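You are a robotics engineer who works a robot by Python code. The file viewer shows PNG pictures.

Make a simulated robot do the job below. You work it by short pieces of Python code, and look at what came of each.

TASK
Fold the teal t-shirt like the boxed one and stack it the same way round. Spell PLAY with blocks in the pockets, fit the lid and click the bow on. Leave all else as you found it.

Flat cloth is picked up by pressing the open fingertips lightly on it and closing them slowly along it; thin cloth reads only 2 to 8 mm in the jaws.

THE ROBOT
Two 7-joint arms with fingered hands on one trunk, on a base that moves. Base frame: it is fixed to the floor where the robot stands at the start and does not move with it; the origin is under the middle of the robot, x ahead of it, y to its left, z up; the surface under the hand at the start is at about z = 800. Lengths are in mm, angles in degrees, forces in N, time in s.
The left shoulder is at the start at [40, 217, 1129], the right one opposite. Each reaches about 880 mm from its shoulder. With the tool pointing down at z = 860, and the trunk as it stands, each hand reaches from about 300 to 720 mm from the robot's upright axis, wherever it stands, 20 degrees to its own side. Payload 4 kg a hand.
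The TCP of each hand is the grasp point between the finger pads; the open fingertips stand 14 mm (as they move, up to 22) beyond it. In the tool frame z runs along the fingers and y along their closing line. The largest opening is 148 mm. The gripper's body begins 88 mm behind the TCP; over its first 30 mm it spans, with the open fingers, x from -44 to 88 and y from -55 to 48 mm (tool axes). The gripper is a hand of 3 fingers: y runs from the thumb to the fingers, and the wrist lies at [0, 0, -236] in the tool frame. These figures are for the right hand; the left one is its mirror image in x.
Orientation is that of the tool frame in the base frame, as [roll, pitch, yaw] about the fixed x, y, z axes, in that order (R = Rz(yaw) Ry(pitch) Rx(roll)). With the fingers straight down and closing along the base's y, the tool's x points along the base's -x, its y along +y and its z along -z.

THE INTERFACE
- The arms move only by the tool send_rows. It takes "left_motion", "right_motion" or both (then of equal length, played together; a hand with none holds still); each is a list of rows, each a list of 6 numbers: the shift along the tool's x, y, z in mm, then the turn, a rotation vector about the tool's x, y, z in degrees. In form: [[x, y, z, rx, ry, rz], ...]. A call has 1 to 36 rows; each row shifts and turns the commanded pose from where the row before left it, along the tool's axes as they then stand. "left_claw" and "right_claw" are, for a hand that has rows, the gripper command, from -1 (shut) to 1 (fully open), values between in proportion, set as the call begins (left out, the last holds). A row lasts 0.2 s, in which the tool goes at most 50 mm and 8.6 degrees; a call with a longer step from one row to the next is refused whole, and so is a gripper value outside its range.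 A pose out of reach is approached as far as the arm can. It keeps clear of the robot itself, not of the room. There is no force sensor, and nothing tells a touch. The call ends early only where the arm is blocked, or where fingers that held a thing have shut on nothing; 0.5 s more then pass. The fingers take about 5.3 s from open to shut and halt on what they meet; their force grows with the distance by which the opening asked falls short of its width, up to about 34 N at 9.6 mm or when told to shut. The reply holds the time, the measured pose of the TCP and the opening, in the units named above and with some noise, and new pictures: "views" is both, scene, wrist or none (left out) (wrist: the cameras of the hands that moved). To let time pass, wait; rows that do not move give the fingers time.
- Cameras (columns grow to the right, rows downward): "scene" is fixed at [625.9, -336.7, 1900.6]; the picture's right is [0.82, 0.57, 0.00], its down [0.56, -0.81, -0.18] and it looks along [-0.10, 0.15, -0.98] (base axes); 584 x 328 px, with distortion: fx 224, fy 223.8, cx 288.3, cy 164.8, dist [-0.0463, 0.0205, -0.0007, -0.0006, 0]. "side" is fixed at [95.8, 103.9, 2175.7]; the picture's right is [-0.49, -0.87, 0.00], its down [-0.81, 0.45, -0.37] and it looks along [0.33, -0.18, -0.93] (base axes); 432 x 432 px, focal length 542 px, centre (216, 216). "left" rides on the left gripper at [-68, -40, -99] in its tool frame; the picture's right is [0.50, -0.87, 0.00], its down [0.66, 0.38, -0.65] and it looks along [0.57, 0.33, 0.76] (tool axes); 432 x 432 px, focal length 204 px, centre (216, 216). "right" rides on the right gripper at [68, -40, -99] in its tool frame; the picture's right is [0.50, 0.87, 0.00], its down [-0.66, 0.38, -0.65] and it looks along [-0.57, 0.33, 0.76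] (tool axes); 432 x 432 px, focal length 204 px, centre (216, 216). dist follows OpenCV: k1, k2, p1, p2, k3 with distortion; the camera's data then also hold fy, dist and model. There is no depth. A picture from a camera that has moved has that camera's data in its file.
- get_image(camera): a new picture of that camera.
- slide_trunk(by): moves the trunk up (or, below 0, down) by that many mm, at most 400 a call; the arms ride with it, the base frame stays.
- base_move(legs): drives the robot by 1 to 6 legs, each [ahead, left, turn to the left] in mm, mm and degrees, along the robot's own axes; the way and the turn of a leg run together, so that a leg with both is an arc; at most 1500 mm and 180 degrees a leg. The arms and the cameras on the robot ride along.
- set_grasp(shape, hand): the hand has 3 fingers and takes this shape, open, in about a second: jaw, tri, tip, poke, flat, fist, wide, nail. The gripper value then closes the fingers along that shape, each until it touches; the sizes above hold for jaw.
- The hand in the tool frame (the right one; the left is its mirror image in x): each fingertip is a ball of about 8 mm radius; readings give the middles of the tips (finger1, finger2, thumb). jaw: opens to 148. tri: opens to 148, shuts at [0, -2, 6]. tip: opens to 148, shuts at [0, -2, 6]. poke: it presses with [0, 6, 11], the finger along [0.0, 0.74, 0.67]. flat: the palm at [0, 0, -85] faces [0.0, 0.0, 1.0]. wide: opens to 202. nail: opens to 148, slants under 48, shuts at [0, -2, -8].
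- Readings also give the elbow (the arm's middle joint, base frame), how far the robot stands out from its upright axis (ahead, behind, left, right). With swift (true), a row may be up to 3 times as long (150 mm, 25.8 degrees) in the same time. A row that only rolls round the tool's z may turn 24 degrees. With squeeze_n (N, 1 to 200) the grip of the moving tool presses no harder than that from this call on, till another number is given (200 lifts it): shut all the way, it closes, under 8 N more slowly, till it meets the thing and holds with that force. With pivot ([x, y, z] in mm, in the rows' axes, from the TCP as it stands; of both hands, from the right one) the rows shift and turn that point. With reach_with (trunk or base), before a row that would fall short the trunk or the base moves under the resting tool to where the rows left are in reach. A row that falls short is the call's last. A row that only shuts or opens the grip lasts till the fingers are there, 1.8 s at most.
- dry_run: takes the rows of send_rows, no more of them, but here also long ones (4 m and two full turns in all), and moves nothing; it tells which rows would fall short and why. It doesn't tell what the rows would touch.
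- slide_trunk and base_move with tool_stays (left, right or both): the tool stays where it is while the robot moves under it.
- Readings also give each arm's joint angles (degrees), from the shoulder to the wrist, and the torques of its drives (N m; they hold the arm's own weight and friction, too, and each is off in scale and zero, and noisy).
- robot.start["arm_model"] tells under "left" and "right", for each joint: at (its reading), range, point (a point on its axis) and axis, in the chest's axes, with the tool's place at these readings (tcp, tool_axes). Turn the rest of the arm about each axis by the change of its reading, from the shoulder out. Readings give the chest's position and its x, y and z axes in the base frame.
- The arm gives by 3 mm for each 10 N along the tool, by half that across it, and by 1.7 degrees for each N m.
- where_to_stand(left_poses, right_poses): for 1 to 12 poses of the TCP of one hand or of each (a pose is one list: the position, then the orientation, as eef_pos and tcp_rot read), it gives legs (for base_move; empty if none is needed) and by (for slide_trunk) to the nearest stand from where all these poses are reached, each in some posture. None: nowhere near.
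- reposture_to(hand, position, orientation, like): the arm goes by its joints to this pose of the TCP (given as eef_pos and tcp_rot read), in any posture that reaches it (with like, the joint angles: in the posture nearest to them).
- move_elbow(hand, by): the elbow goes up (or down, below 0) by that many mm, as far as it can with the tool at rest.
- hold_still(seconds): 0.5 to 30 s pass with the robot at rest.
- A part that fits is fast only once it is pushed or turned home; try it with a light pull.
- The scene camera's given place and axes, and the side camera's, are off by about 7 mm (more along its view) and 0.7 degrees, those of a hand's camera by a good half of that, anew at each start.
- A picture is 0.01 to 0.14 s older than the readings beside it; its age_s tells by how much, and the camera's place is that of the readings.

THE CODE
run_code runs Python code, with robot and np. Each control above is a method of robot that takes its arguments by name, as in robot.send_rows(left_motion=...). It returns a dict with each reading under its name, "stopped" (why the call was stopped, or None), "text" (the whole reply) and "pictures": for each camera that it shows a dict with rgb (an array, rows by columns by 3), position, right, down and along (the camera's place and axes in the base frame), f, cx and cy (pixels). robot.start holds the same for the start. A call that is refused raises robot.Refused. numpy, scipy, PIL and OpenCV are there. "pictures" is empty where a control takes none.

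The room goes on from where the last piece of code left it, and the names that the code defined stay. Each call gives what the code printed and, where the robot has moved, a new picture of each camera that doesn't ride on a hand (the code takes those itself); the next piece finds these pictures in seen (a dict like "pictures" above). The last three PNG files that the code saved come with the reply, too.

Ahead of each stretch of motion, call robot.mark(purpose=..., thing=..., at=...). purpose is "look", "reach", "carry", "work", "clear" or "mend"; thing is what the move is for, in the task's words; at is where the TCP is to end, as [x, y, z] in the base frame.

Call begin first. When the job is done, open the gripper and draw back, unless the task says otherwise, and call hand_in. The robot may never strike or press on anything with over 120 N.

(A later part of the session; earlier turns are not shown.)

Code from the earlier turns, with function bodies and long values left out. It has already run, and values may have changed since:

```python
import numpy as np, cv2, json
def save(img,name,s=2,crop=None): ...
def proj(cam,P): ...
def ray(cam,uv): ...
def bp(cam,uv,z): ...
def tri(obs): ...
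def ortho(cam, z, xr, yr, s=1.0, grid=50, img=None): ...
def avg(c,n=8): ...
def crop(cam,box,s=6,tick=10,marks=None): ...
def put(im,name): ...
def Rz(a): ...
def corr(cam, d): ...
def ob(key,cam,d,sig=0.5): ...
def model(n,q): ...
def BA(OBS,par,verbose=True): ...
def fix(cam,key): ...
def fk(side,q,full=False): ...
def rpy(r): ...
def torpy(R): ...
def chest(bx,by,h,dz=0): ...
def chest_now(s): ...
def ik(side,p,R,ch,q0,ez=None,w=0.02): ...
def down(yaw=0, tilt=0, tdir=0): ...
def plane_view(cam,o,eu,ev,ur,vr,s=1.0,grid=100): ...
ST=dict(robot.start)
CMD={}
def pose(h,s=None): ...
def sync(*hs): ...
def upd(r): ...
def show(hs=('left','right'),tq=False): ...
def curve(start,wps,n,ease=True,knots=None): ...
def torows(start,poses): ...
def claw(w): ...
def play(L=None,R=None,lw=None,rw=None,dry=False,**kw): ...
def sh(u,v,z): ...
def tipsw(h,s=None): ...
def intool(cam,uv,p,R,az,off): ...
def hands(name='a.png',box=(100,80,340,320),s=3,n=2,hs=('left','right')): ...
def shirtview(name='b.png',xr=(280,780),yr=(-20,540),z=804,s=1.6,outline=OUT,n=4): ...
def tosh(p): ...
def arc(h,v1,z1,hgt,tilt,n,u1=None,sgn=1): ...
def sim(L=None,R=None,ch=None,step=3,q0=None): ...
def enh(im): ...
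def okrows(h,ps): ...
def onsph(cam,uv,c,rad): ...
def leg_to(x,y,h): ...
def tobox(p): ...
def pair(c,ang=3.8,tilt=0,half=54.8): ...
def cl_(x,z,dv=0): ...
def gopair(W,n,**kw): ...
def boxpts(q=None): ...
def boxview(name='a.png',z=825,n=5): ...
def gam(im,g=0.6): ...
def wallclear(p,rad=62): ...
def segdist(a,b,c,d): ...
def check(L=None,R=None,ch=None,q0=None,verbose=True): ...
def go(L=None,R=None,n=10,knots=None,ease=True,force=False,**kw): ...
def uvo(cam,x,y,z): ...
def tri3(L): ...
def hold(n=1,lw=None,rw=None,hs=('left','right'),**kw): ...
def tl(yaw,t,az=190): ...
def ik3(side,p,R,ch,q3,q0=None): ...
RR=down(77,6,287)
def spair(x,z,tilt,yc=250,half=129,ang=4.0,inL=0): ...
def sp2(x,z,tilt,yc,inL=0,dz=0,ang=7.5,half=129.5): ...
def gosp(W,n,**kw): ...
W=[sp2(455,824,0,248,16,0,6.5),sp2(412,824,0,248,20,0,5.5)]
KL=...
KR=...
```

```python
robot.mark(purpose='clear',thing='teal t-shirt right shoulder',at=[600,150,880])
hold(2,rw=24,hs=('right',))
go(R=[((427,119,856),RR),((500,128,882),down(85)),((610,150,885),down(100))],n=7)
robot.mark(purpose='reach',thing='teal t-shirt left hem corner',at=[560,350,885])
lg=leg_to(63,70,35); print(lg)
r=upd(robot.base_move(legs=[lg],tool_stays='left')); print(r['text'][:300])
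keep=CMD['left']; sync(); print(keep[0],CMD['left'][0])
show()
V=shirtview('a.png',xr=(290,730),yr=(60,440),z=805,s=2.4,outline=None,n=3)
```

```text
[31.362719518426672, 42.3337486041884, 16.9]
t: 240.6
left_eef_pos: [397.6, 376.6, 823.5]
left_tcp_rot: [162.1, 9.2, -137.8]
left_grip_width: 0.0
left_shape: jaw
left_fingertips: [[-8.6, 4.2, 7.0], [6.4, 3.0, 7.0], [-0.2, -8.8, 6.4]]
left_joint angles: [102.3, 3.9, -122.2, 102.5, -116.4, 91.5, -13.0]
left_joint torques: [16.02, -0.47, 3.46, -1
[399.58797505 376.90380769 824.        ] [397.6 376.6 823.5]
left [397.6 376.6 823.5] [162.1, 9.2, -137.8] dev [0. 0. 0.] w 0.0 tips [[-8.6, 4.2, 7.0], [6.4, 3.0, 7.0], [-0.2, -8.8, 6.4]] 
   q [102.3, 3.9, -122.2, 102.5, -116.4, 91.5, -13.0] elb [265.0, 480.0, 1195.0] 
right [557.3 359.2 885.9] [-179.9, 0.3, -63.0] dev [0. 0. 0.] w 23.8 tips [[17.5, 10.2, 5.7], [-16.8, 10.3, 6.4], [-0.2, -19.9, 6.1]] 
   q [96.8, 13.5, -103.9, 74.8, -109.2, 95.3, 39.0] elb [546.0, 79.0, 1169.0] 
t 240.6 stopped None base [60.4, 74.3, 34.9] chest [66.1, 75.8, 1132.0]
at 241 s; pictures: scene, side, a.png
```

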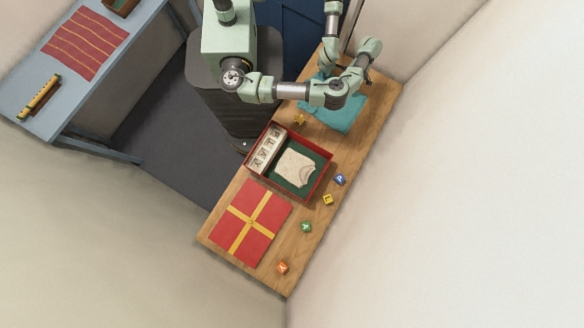

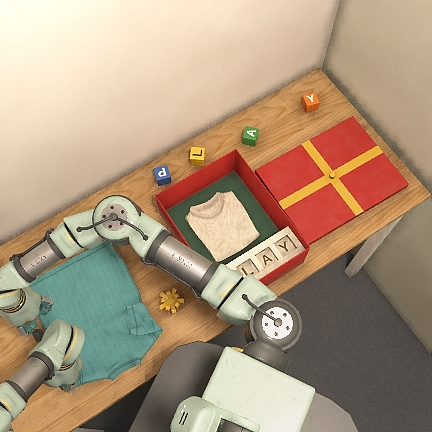

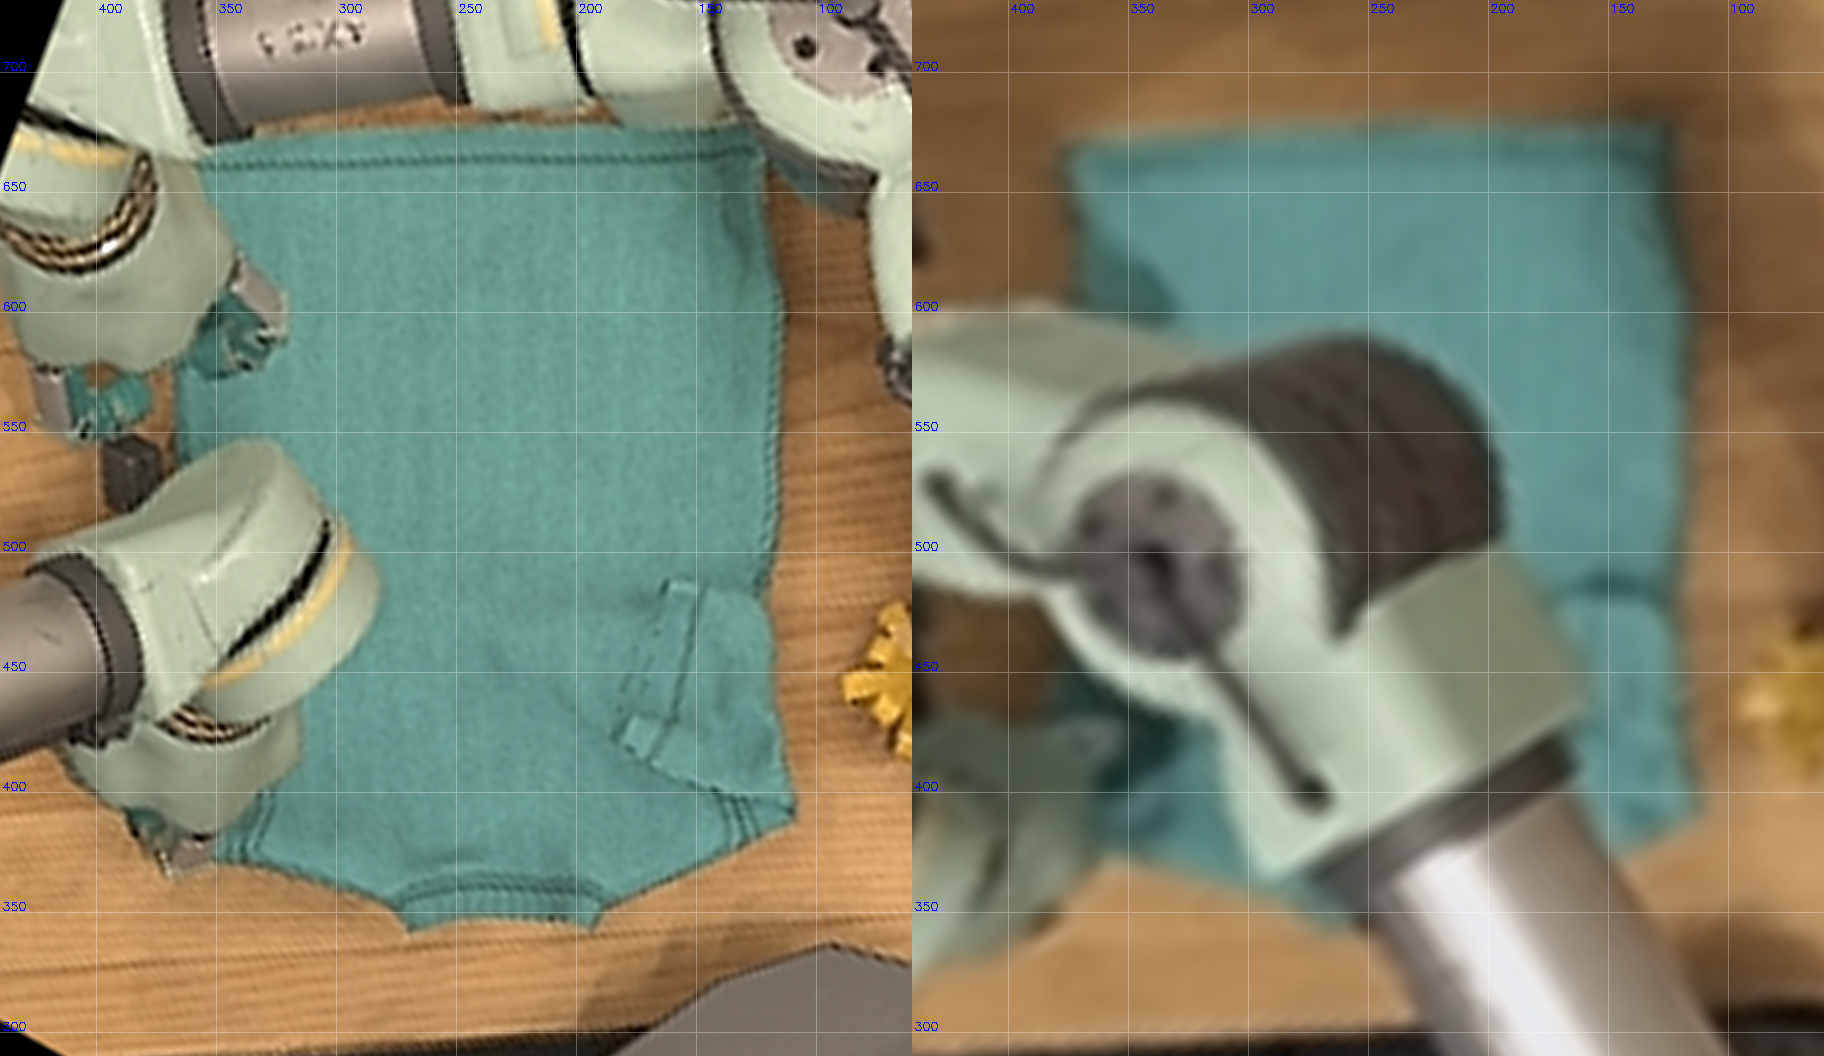

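```python
RR=down(122)
robot.mark(purpose='reach',thing='teal t-shirt left hem corner',at=[652,371,816])
go(R=[((625,368,866),RR),((651,371,842),RR)],n=6)
show(('right',))
Hr=fix(avg('right',3),'right')
put(enh(ortho(Hr,804,(600,700),(320,420),7,grid=10)),'a.png')
```

```text
right [650.4 372.2 842.2] [-179.9, 0.1, -57.9] dev [-0.6  1.2  0.2] w 23.8 tips [[17.5, 10.2, 5.7], [-16.8, 10.3, 6.4], [-0.2, -19.9, 6.1]] 
   q [90.6, 6.0, -107.0, 42.2, -105.4, 94.3, 9.5] elb [524.1, 121.0, 1128.0] 
t 243.1 stopped None base [60.4, 74.2, 34.9] chest [66.3, 76.2, 1132.0]
at 245 s; pictures: scene, side, a.png
```

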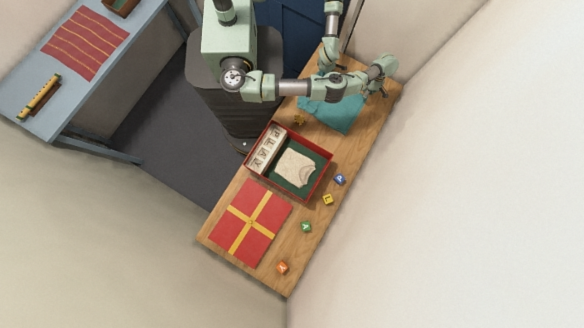

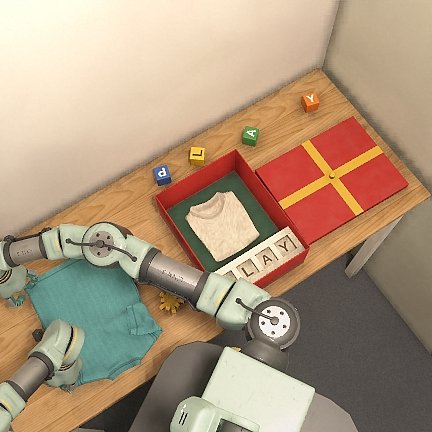

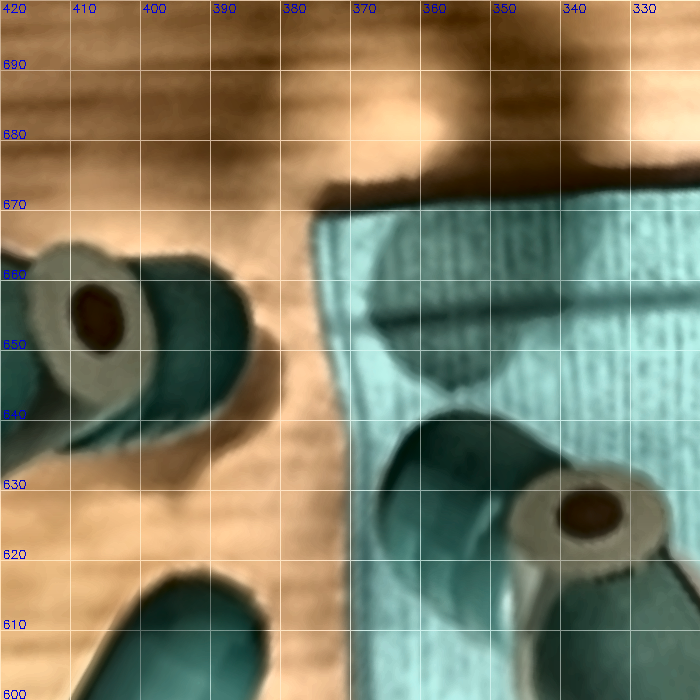

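```python
go(R=[((651,371,815.8),RR)],n=3)
print(ST['right_eef_pos'])
robot.mark(purpose='work',thing='teal t-shirt left side',at=[653,288,826])
hold(1,rw=0,hs=('right',),squeeze_n=14)
show(('right',))
go(L=[((399,354,862),down(43,10,285))],R=[((651,355,842),RR)],n=4)
Hr=fix(avg('right',2),'right')
put(enh(crop(Hr,(60,40,380,330),3,20)),'a.png')
```

```text
[650.6, 371.3, 816.7]
right [650.4 371.4 817.6] [-179.9, 0.0, -57.9] dev [-0.6  0.4  1.8] w 0.0 tips [[8.2, 5.0, 7.4], [-5.9, 3.6, 7.9], [0.5, -4.3, 7.1]] 
   q [88.0, 5.4, -107.0, 40.4, -105.7, 92.1, 9.6] elb [521.0, 124.0, 1112.0] 
t 248.7 stopped None base [60.4, 74.2, 34.9] chest [65.9, 75.8, 1132.0]
at 251 s; pictures: scene, side, a.png
```

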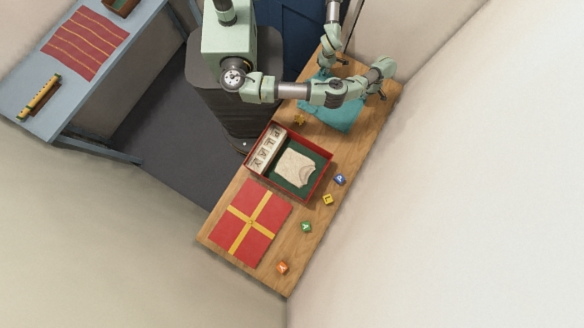

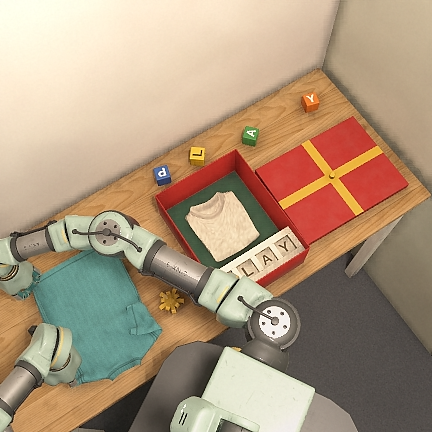

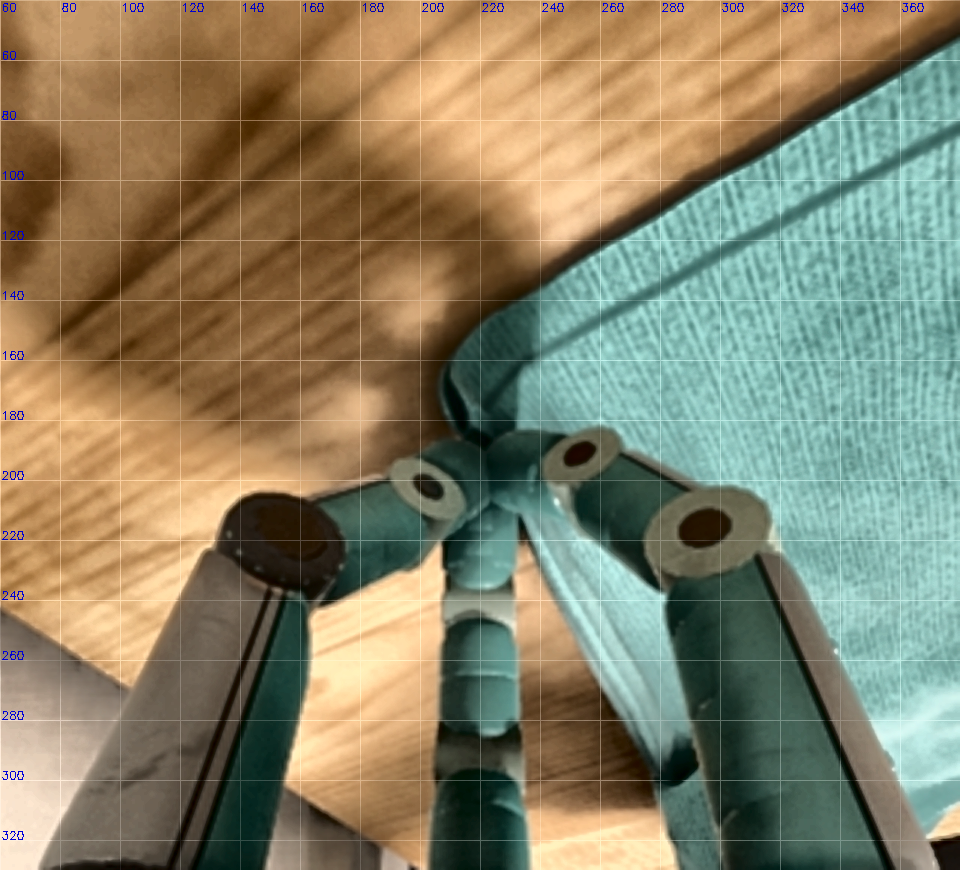

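```python
RL=down(43)
go(L=[((401,308,884),RL),((402,268,864),RL),((403,247,829),RL)],R=[((652,322,857),RR),((652.5,299,847),RR),((653,288,825),RR)],n=8)
show()
H={k:fix(avg(k,2),k) for k in('left','right')}
put(np.hstack([enh(ortho(H[k],808,(320,700),(180,380),2.8,grid=25)) for k in H]),'a.png')
V=shirtview('b.png',xr=(290,730),yr=(60,440),z=807,s=2.4,outline=None,n=3)
```

```text
left [402.7 247.9 828.8] [179.8, 0.0, -137.0] dev [-0.3  0.9 -0.2] w 0.0 tips [[-8.6, 4.2, 7.0], [6.4, 3.0, 7.0], [-0.2, -8.8, 6.4]] 
   q [96.3, 3.1, -109.5, 107.4, -113.8, 83.0, -2.6] elb [273.0, 476.0, 1163.0] 
right [651.7 287.8 825. ] [-179.9, 0.1, -57.9] dev [-1.3 -0.2 -0. ] w 0.0 tips [[7.9, 5.2, 7.2], [-5.9, 3.6, 7.9], [0.5, -4.3, 7.1]] 
   q [91.5, 22.7, -107.3, 68.5, -108.8, 88.9, 21.5] elb [569.0, 25.0, 1133.0] 
t 253.6 stopped None base [60.4, 74.2, 34.9] chest [66.4, 75.5, 1132.0]
at 254 s; pictures: scene, side, a.png, b.png
```

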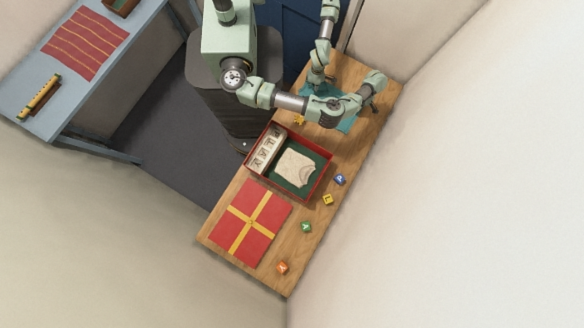

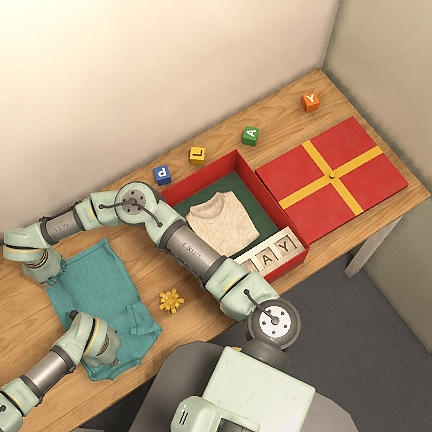

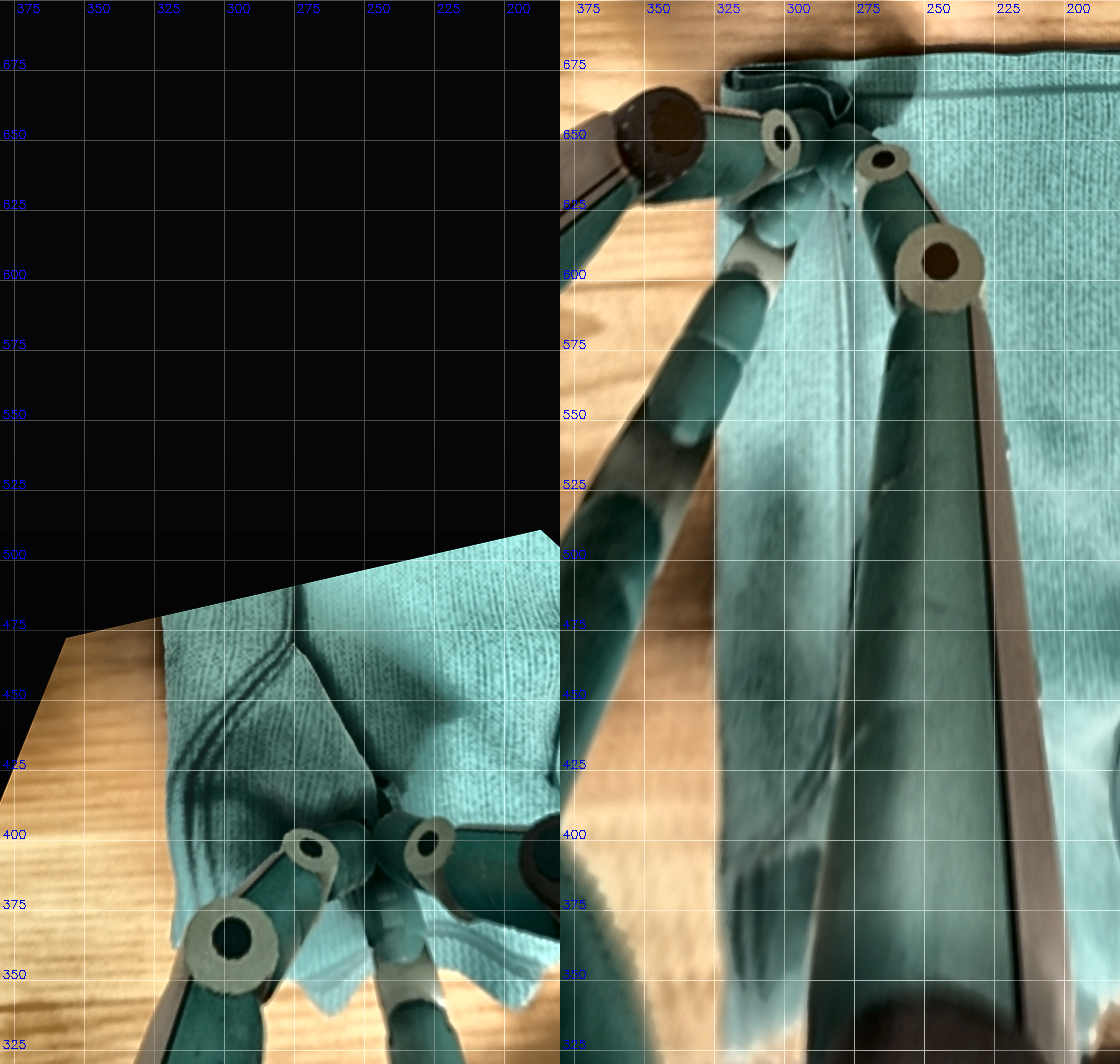

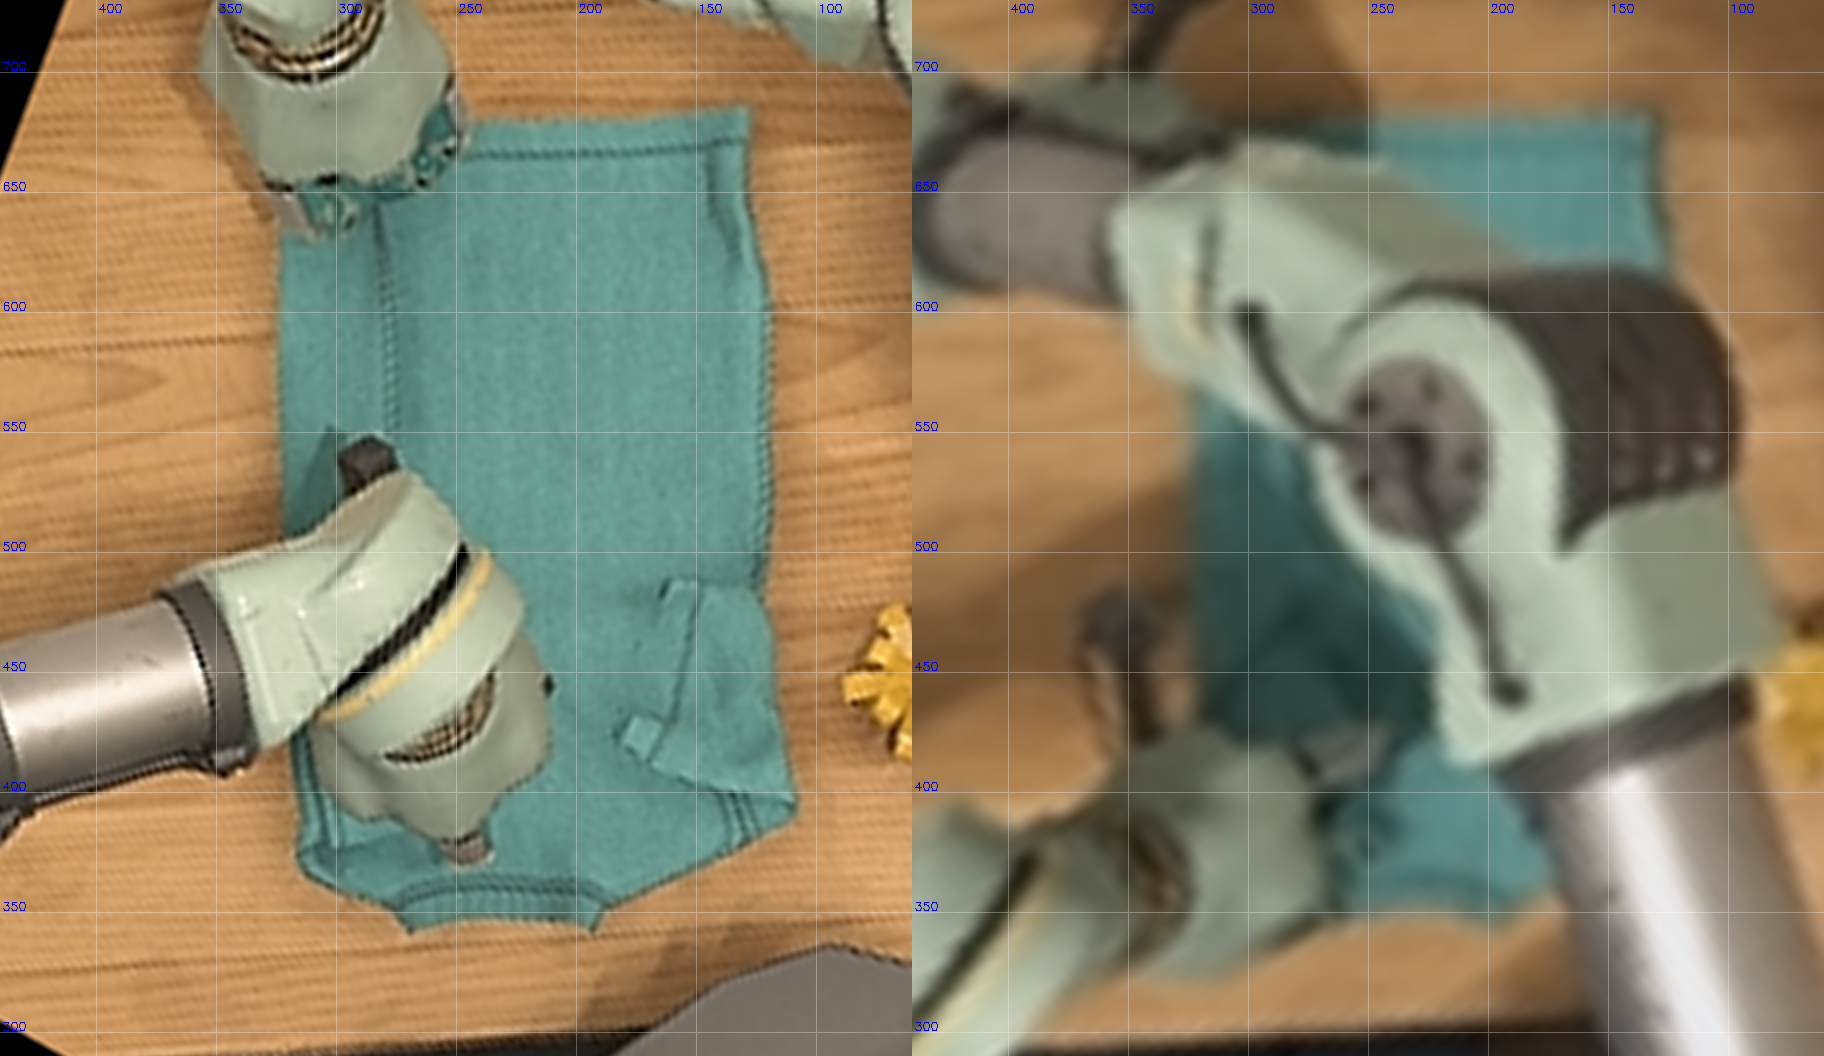

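```python
go(L=[((403,232,828),RL)],R=[((653,286,824),RR)],n=3)
robot.mark(purpose='clear',thing='teal t-shirt left side',at=[655,200,875])
hold(2,lw=20,rw=22)
go(L=[((403,228,858),RL),((405,215,875),RL)],R=[((654,281,855),RR),((658,215,878),down(100)),((662,135,860),down(62))],n=9)
show()
H={k:fix(avg(k,2),k) for k in('left','right')}
put(np.hstack([enh(crop(H['left'],(200,40,432,290),4,20)),enh(ortho(H['right'],805,(580,705),(90,215),8,grid=10))]),'a.png')
V=shirtview('b.png',xr=(290,730),yr=(60,440),z=807,s=2.4,outline=None,n=3)
```

```text
left [404.7 215.3 875.3] [179.8, 0.1, -137.0] dev [-0.3  0.3  0.3] w 20.3 tips [[-15.8, 9.1, 6.4], [15.0, 8.9, 6.4], [-0.5, -18.2, 6.2]] 
   q [100.6, -0.4, -104.8, 107.4, -109.5, 86.8, -1.8] elb [282.0, 454.0, 1193.0] 
right [661.3 134.8 860. ] [-180.0, 0.2, -118.1] dev [-0.7 -0.2  0. ] w 21.8 tips [[16.1, 10.5, 6.3], [-16.1, 10.1, 6.1], [0.2, -20.0, 5.7]] 
   q [95.0, 47.5, -104.1, 93.6, -116.0, 94.8, 80.1] elb [581.0, -132.0, 1149.0] 
t 258.6 stopped None base [60.4, 74.2, 34.9] chest [66.6, 74.1, 1132.0]
at 259 s; pictures: scene, side, a.png, b.png
```

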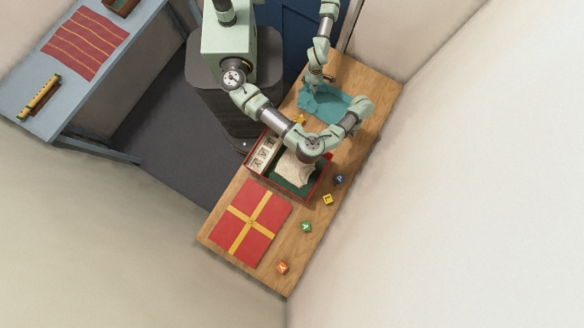

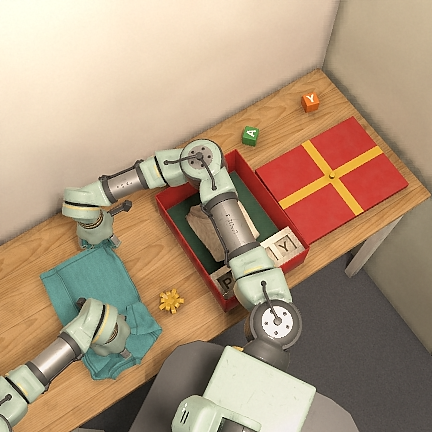

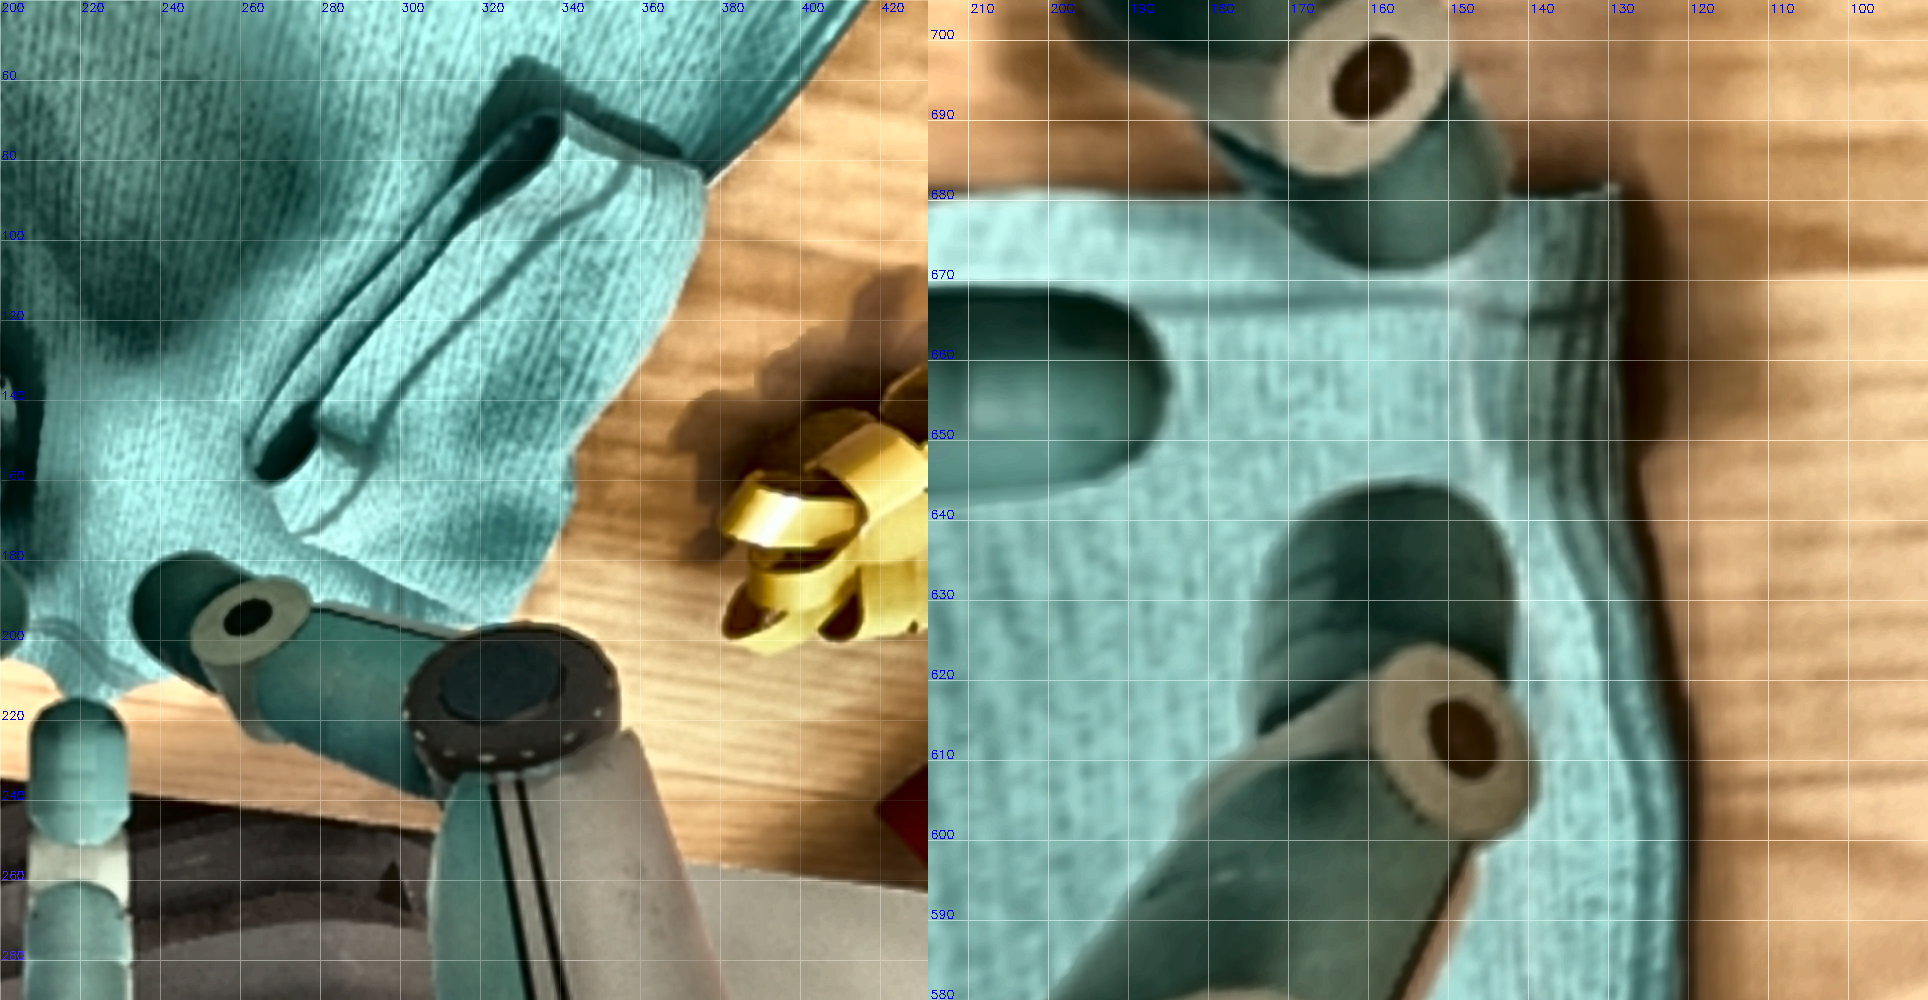

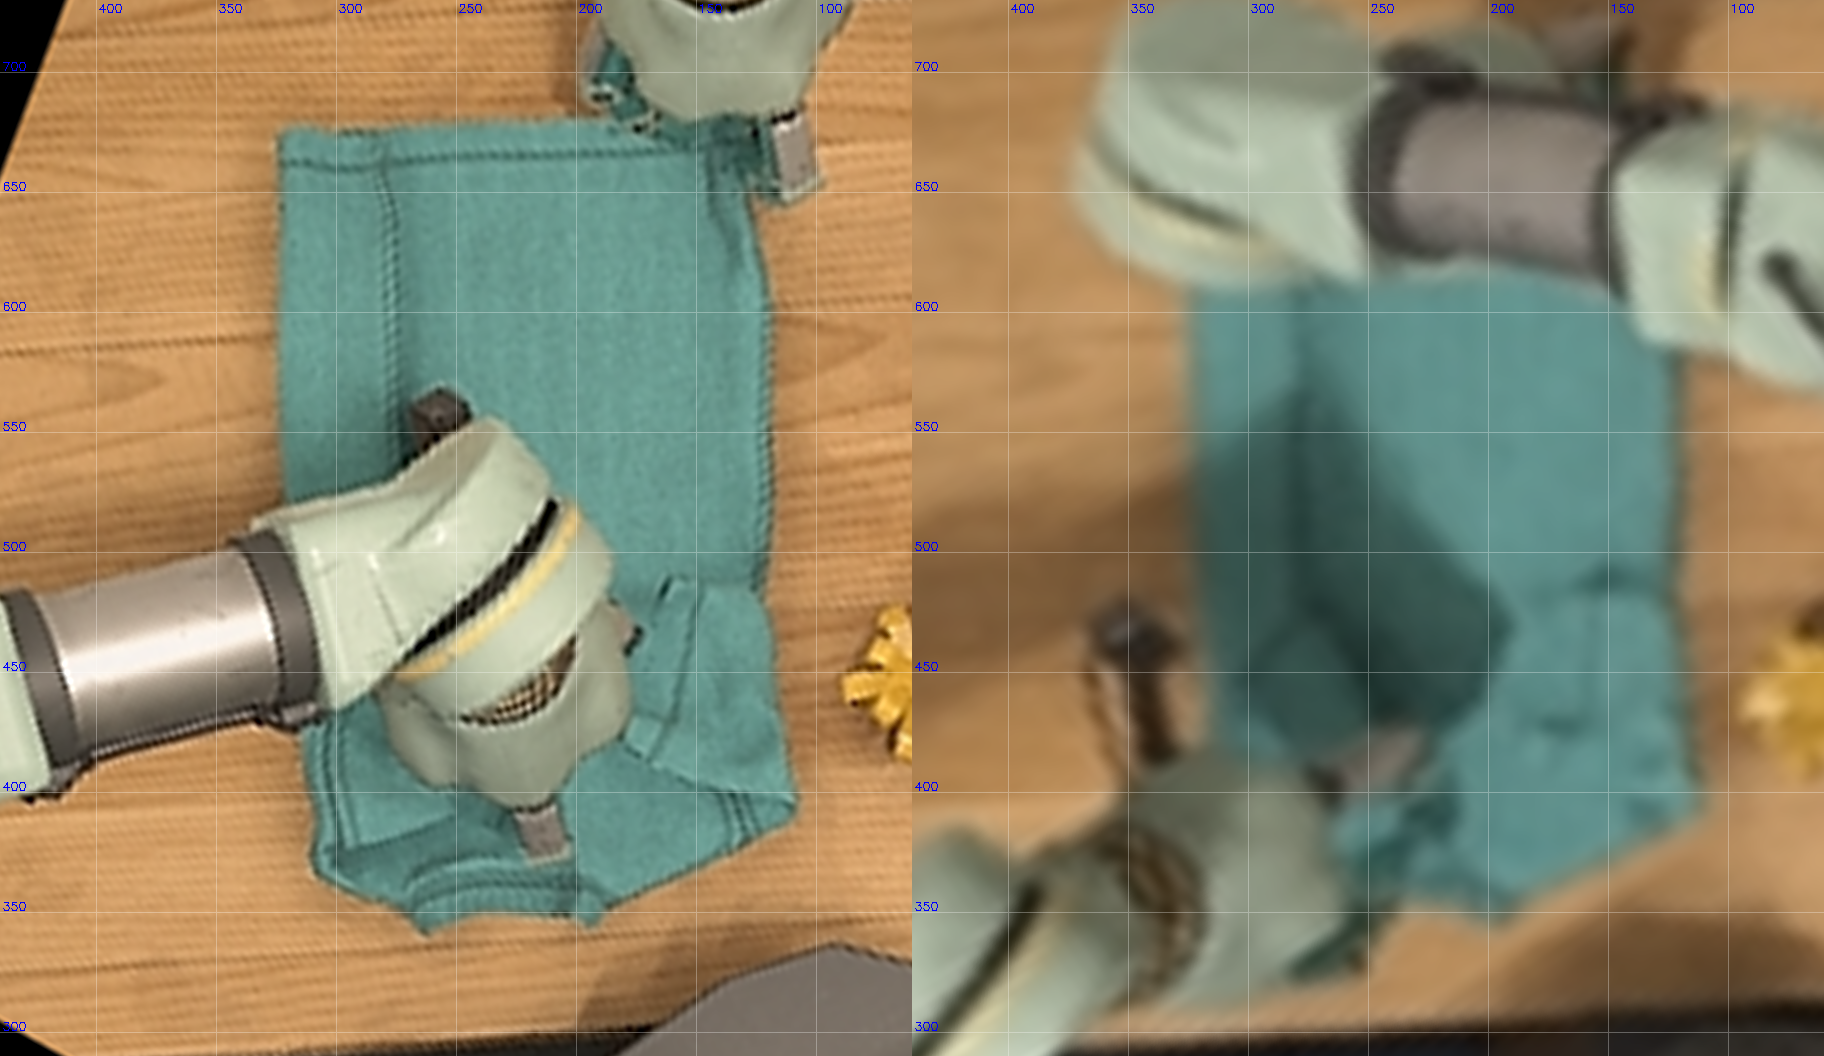

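```python
RL=down(62,5,272); RR=down(62)
robot.mark(purpose='reach',thing='teal t-shirt right side',at=[412,113,816])
go(L=[((409,140,868),RL),((412,113,845),RL)],R=[((661,131,850),RR),((661,130.5,840),RR)],n=6,lw=24,dry=True)
go(L=[((409,140,868),RL),((412,113,845),RL)],R=[((661,131,850),RR),((661,130.5,840),RR)],n=6,lw=24)
show()
Hl=fix(avg('left',3),'left')
put(enh(ortho(Hl,808,(360,480),(50,170),7,grid=10)),'a.png')
```

```text
check: wall 62 arm-arm 207 err 0.0 elbow z 1136 joint margin 4 {'left': ([97, -19, -105, 96, -114, 92, 23], [328, 345, 1163]), 'right': ([92, 47, -104, 92, -116, 92, 80], [582, -131, 1136])}
DRY every row is in reach
left fingertips at the last pose, as now bent (base frame): [[411.0, 132.0, 841.0], [397.0, 105.0, 838.0], [427.0, 106.0, 838.0]]
right fingertips at the last pose, as now bent (base frame): [[643.0, 120.0, 834.0], [659.0, 149.0, 834.0], [677.0, 122.0, 834.0]]
left [411.5 113.1 845.1] [177.3, 4.4, -117.9] dev [-0.5  0.1  0.1] w 24.1 tips [[-18.1, 10.3, 5.9], [17.1, 10.0, 5.7], [-1.0, -19.2, 5.6]] 
   q [97.2, -19.0, -105.3, 96.7, -113.3, 91.8, 24.1] elb [327.0, 345.0, 1167.0] 
right [660.1 130.4 840.2] [180.0, 0.1, -118.0] dev [-0.9 -0.1  0.2] w 21.8 tips [[16.1, 10.5, 6.3], [-16.1, 10.1, 6.1], [0.2, -20.0, 5.7]] 
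   q [92.7, 47.9, -104.1, 93.9, -117.0, 92.7, 81.2] elb [581.0, -134.0, 1138.0] 
t 260.2 stopped None base [60.4, 74.2, 34.9] chest [66.9, 73.6, 1132.0]
at 260 s; pictures: scene, side, a.png
```

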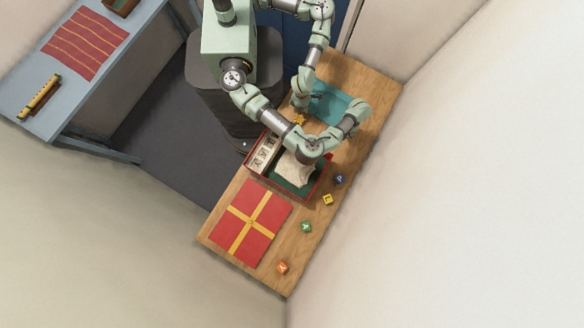

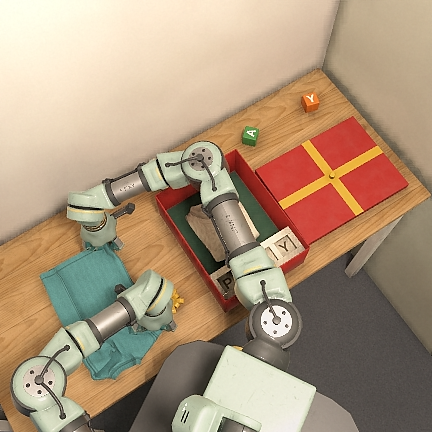

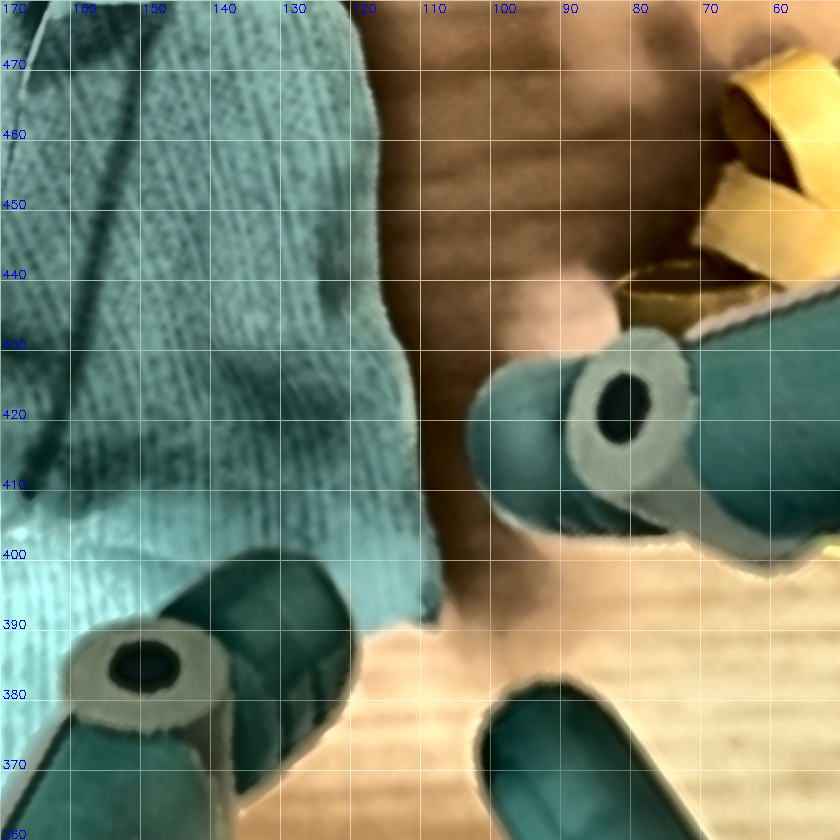

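```python
go(L=[((412,111.5,816),RL)],R=[((661,130.5,815.8),RR)],n=3)
print(ST['left_eef_pos'],ST['right_eef_pos'])
robot.mark(purpose='work',thing='teal t-shirt right side',at=[659,205,825])
hold(1,lw=0,rw=0,squeeze_n=14)
show()
go(L=[((412,125,846),down(62,3,272))],R=[((660.5,143,842),RR)],n=3)
H={k:fix(avg(k,2),k) for k in('left','right')}
put(np.hstack([enh(crop(H[k],(60,40,380,330),3,20)) for k in H]),'c.png')
```

```text
[411.9, 112.6, 816.4] [659.7, 131.3, 816.9]
left [411.6 111.7 817.3] [177.4, 4.4, -118.0] dev [-0.4  0.2  1.3] w 0.0 tips [[-10.6, 6.0, 6.3], [6.0, 3.9, 7.7], [0.0, -5.0, 6.4]] 
   q [94.1, -19.9, -108.2, 95.3, -115.3, 89.7, 25.1] elb [329.0, 341.0, 1147.0] 
right [660.5 131.2 817.5] [-180.0, 0.3, -118.0] dev [-0.5  0.7  1.7] w 0.0 tips [[7.2, 5.1, 7.9], [-8.3, 6.2, 6.9], [0.0, -8.2, 7.1]] 
   q [89.7, 47.5, -103.9, 92.7, -117.7, 90.1, 81.9] elb [581.0, -131.0, 1124.0] 
t 263.0 stopped None base [60.4, 74.2, 34.9] chest [65.9, 73.7, 1132.1]
at 265 s; pictures: scene, side, c.png
```

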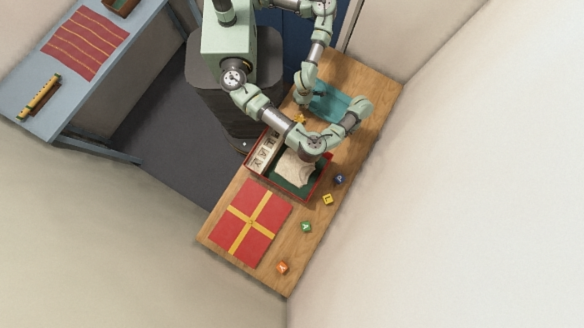

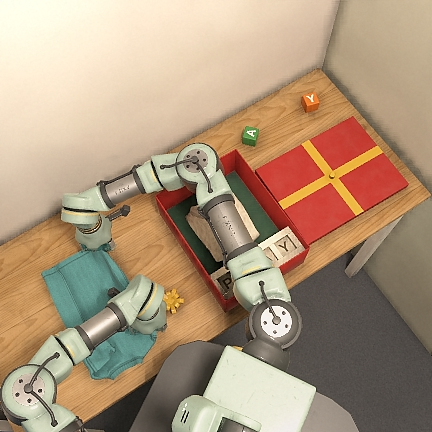

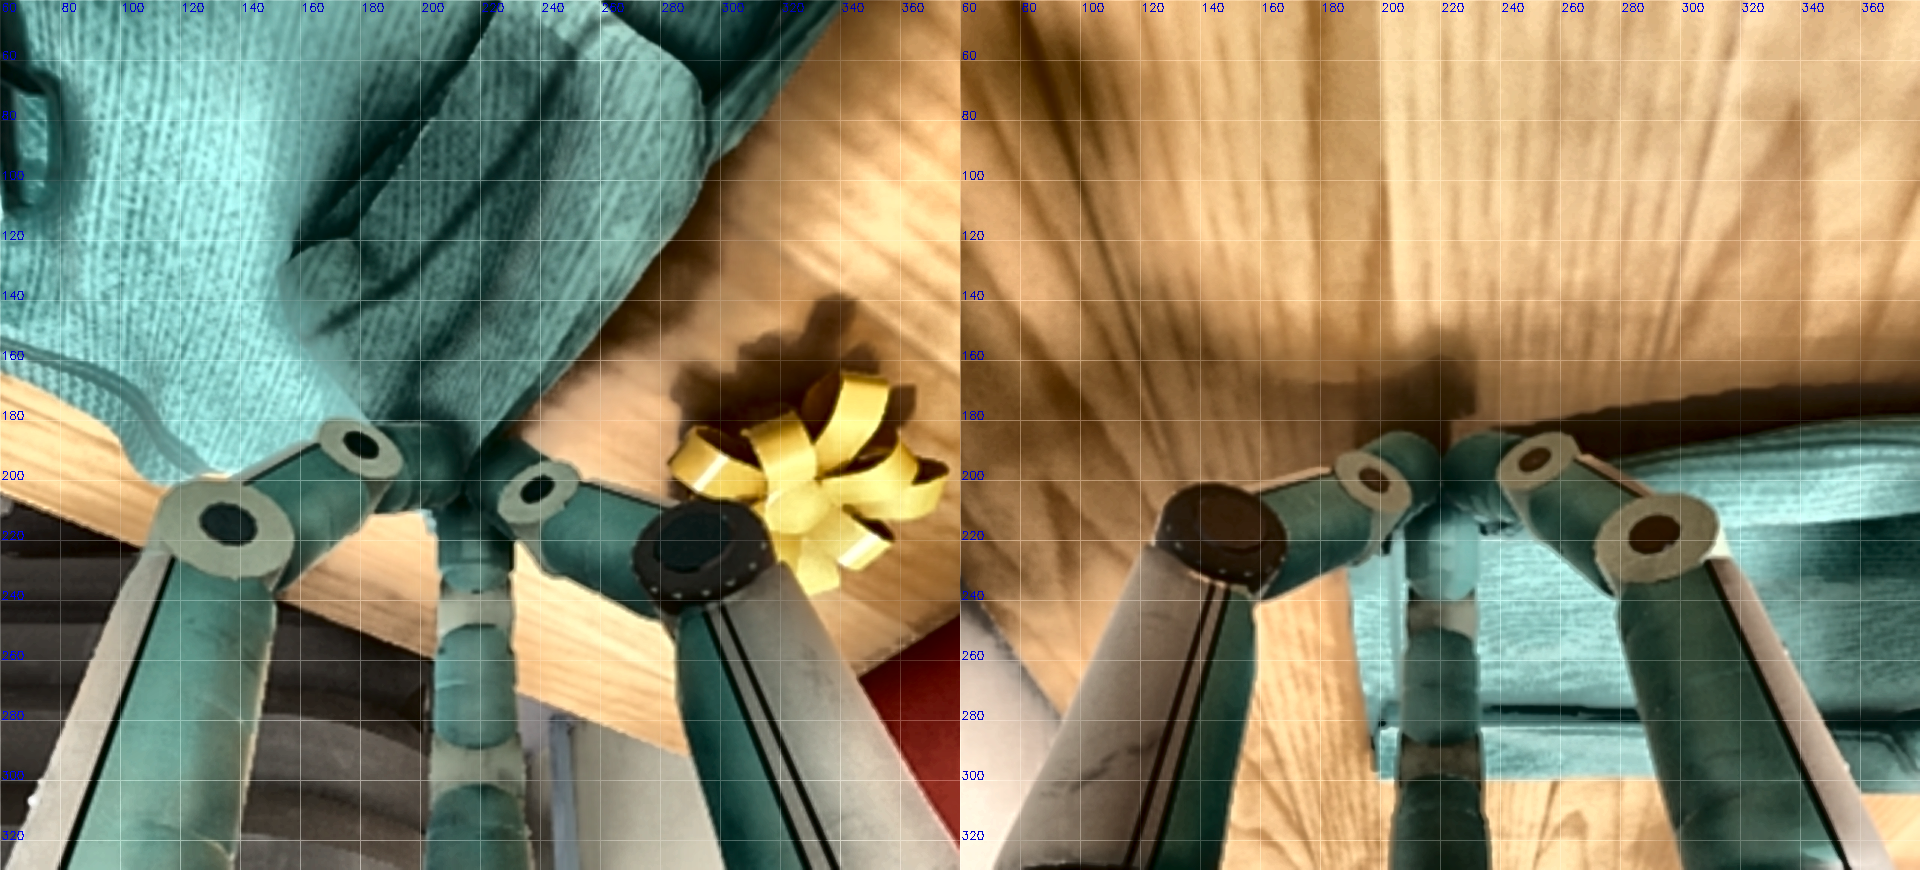

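```python
RL=down(62)
go(L=[((411,160,868),RL),((409,192,857),RL),((408,207,833),RL)],R=[((659,172,858),RR),((658,197,847),RR),((657,208,825),RR)],n=8)
show()
H={k:fix(avg(k,2),k) for k in('left','right')}
put(np.hstack([enh(ortho(H[k],808,(320,700),(130,340),2.8,grid=25)) for k in H]),'a.png')
V=shirtview('b.png',xr=(290,730),yr=(60,440),z=807,s=2.4,outline=None,n=3)
```

```text
left [407.5 208.1 833.2] [179.9, -0.1, -117.9] dev [-0.5  1.1  0.2] w 0.0 tips [[-10.6, 6.0, 6.3], [6.0, 3.9, 7.7], [0.0, -5.0, 6.4]] 
   q [95.2, -2.1, -107.1, 105.4, -114.4, 85.5, 18.8] elb [291.0, 448.0, 1157.0] 
right [656.6 208.4 825.3] [-180.0, 0.1, -118.0] dev [-0.4  0.4  0.3] w 0.0 tips [[7.2, 5.1, 7.9], [-7.7, 5.9, 6.0], [0.0, -8.2, 7.1]] 
   q [89.6, 36.1, -102.2, 83.1, -116.6, 92.3, 82.6] elb [584.0, -58.0, 1124.0] 
t 267.0 stopped None base [60.4, 74.2, 34.9] chest [66.5, 74.8, 1132.0]
at 267 s; pictures: scene, side, a.png, b.png
```

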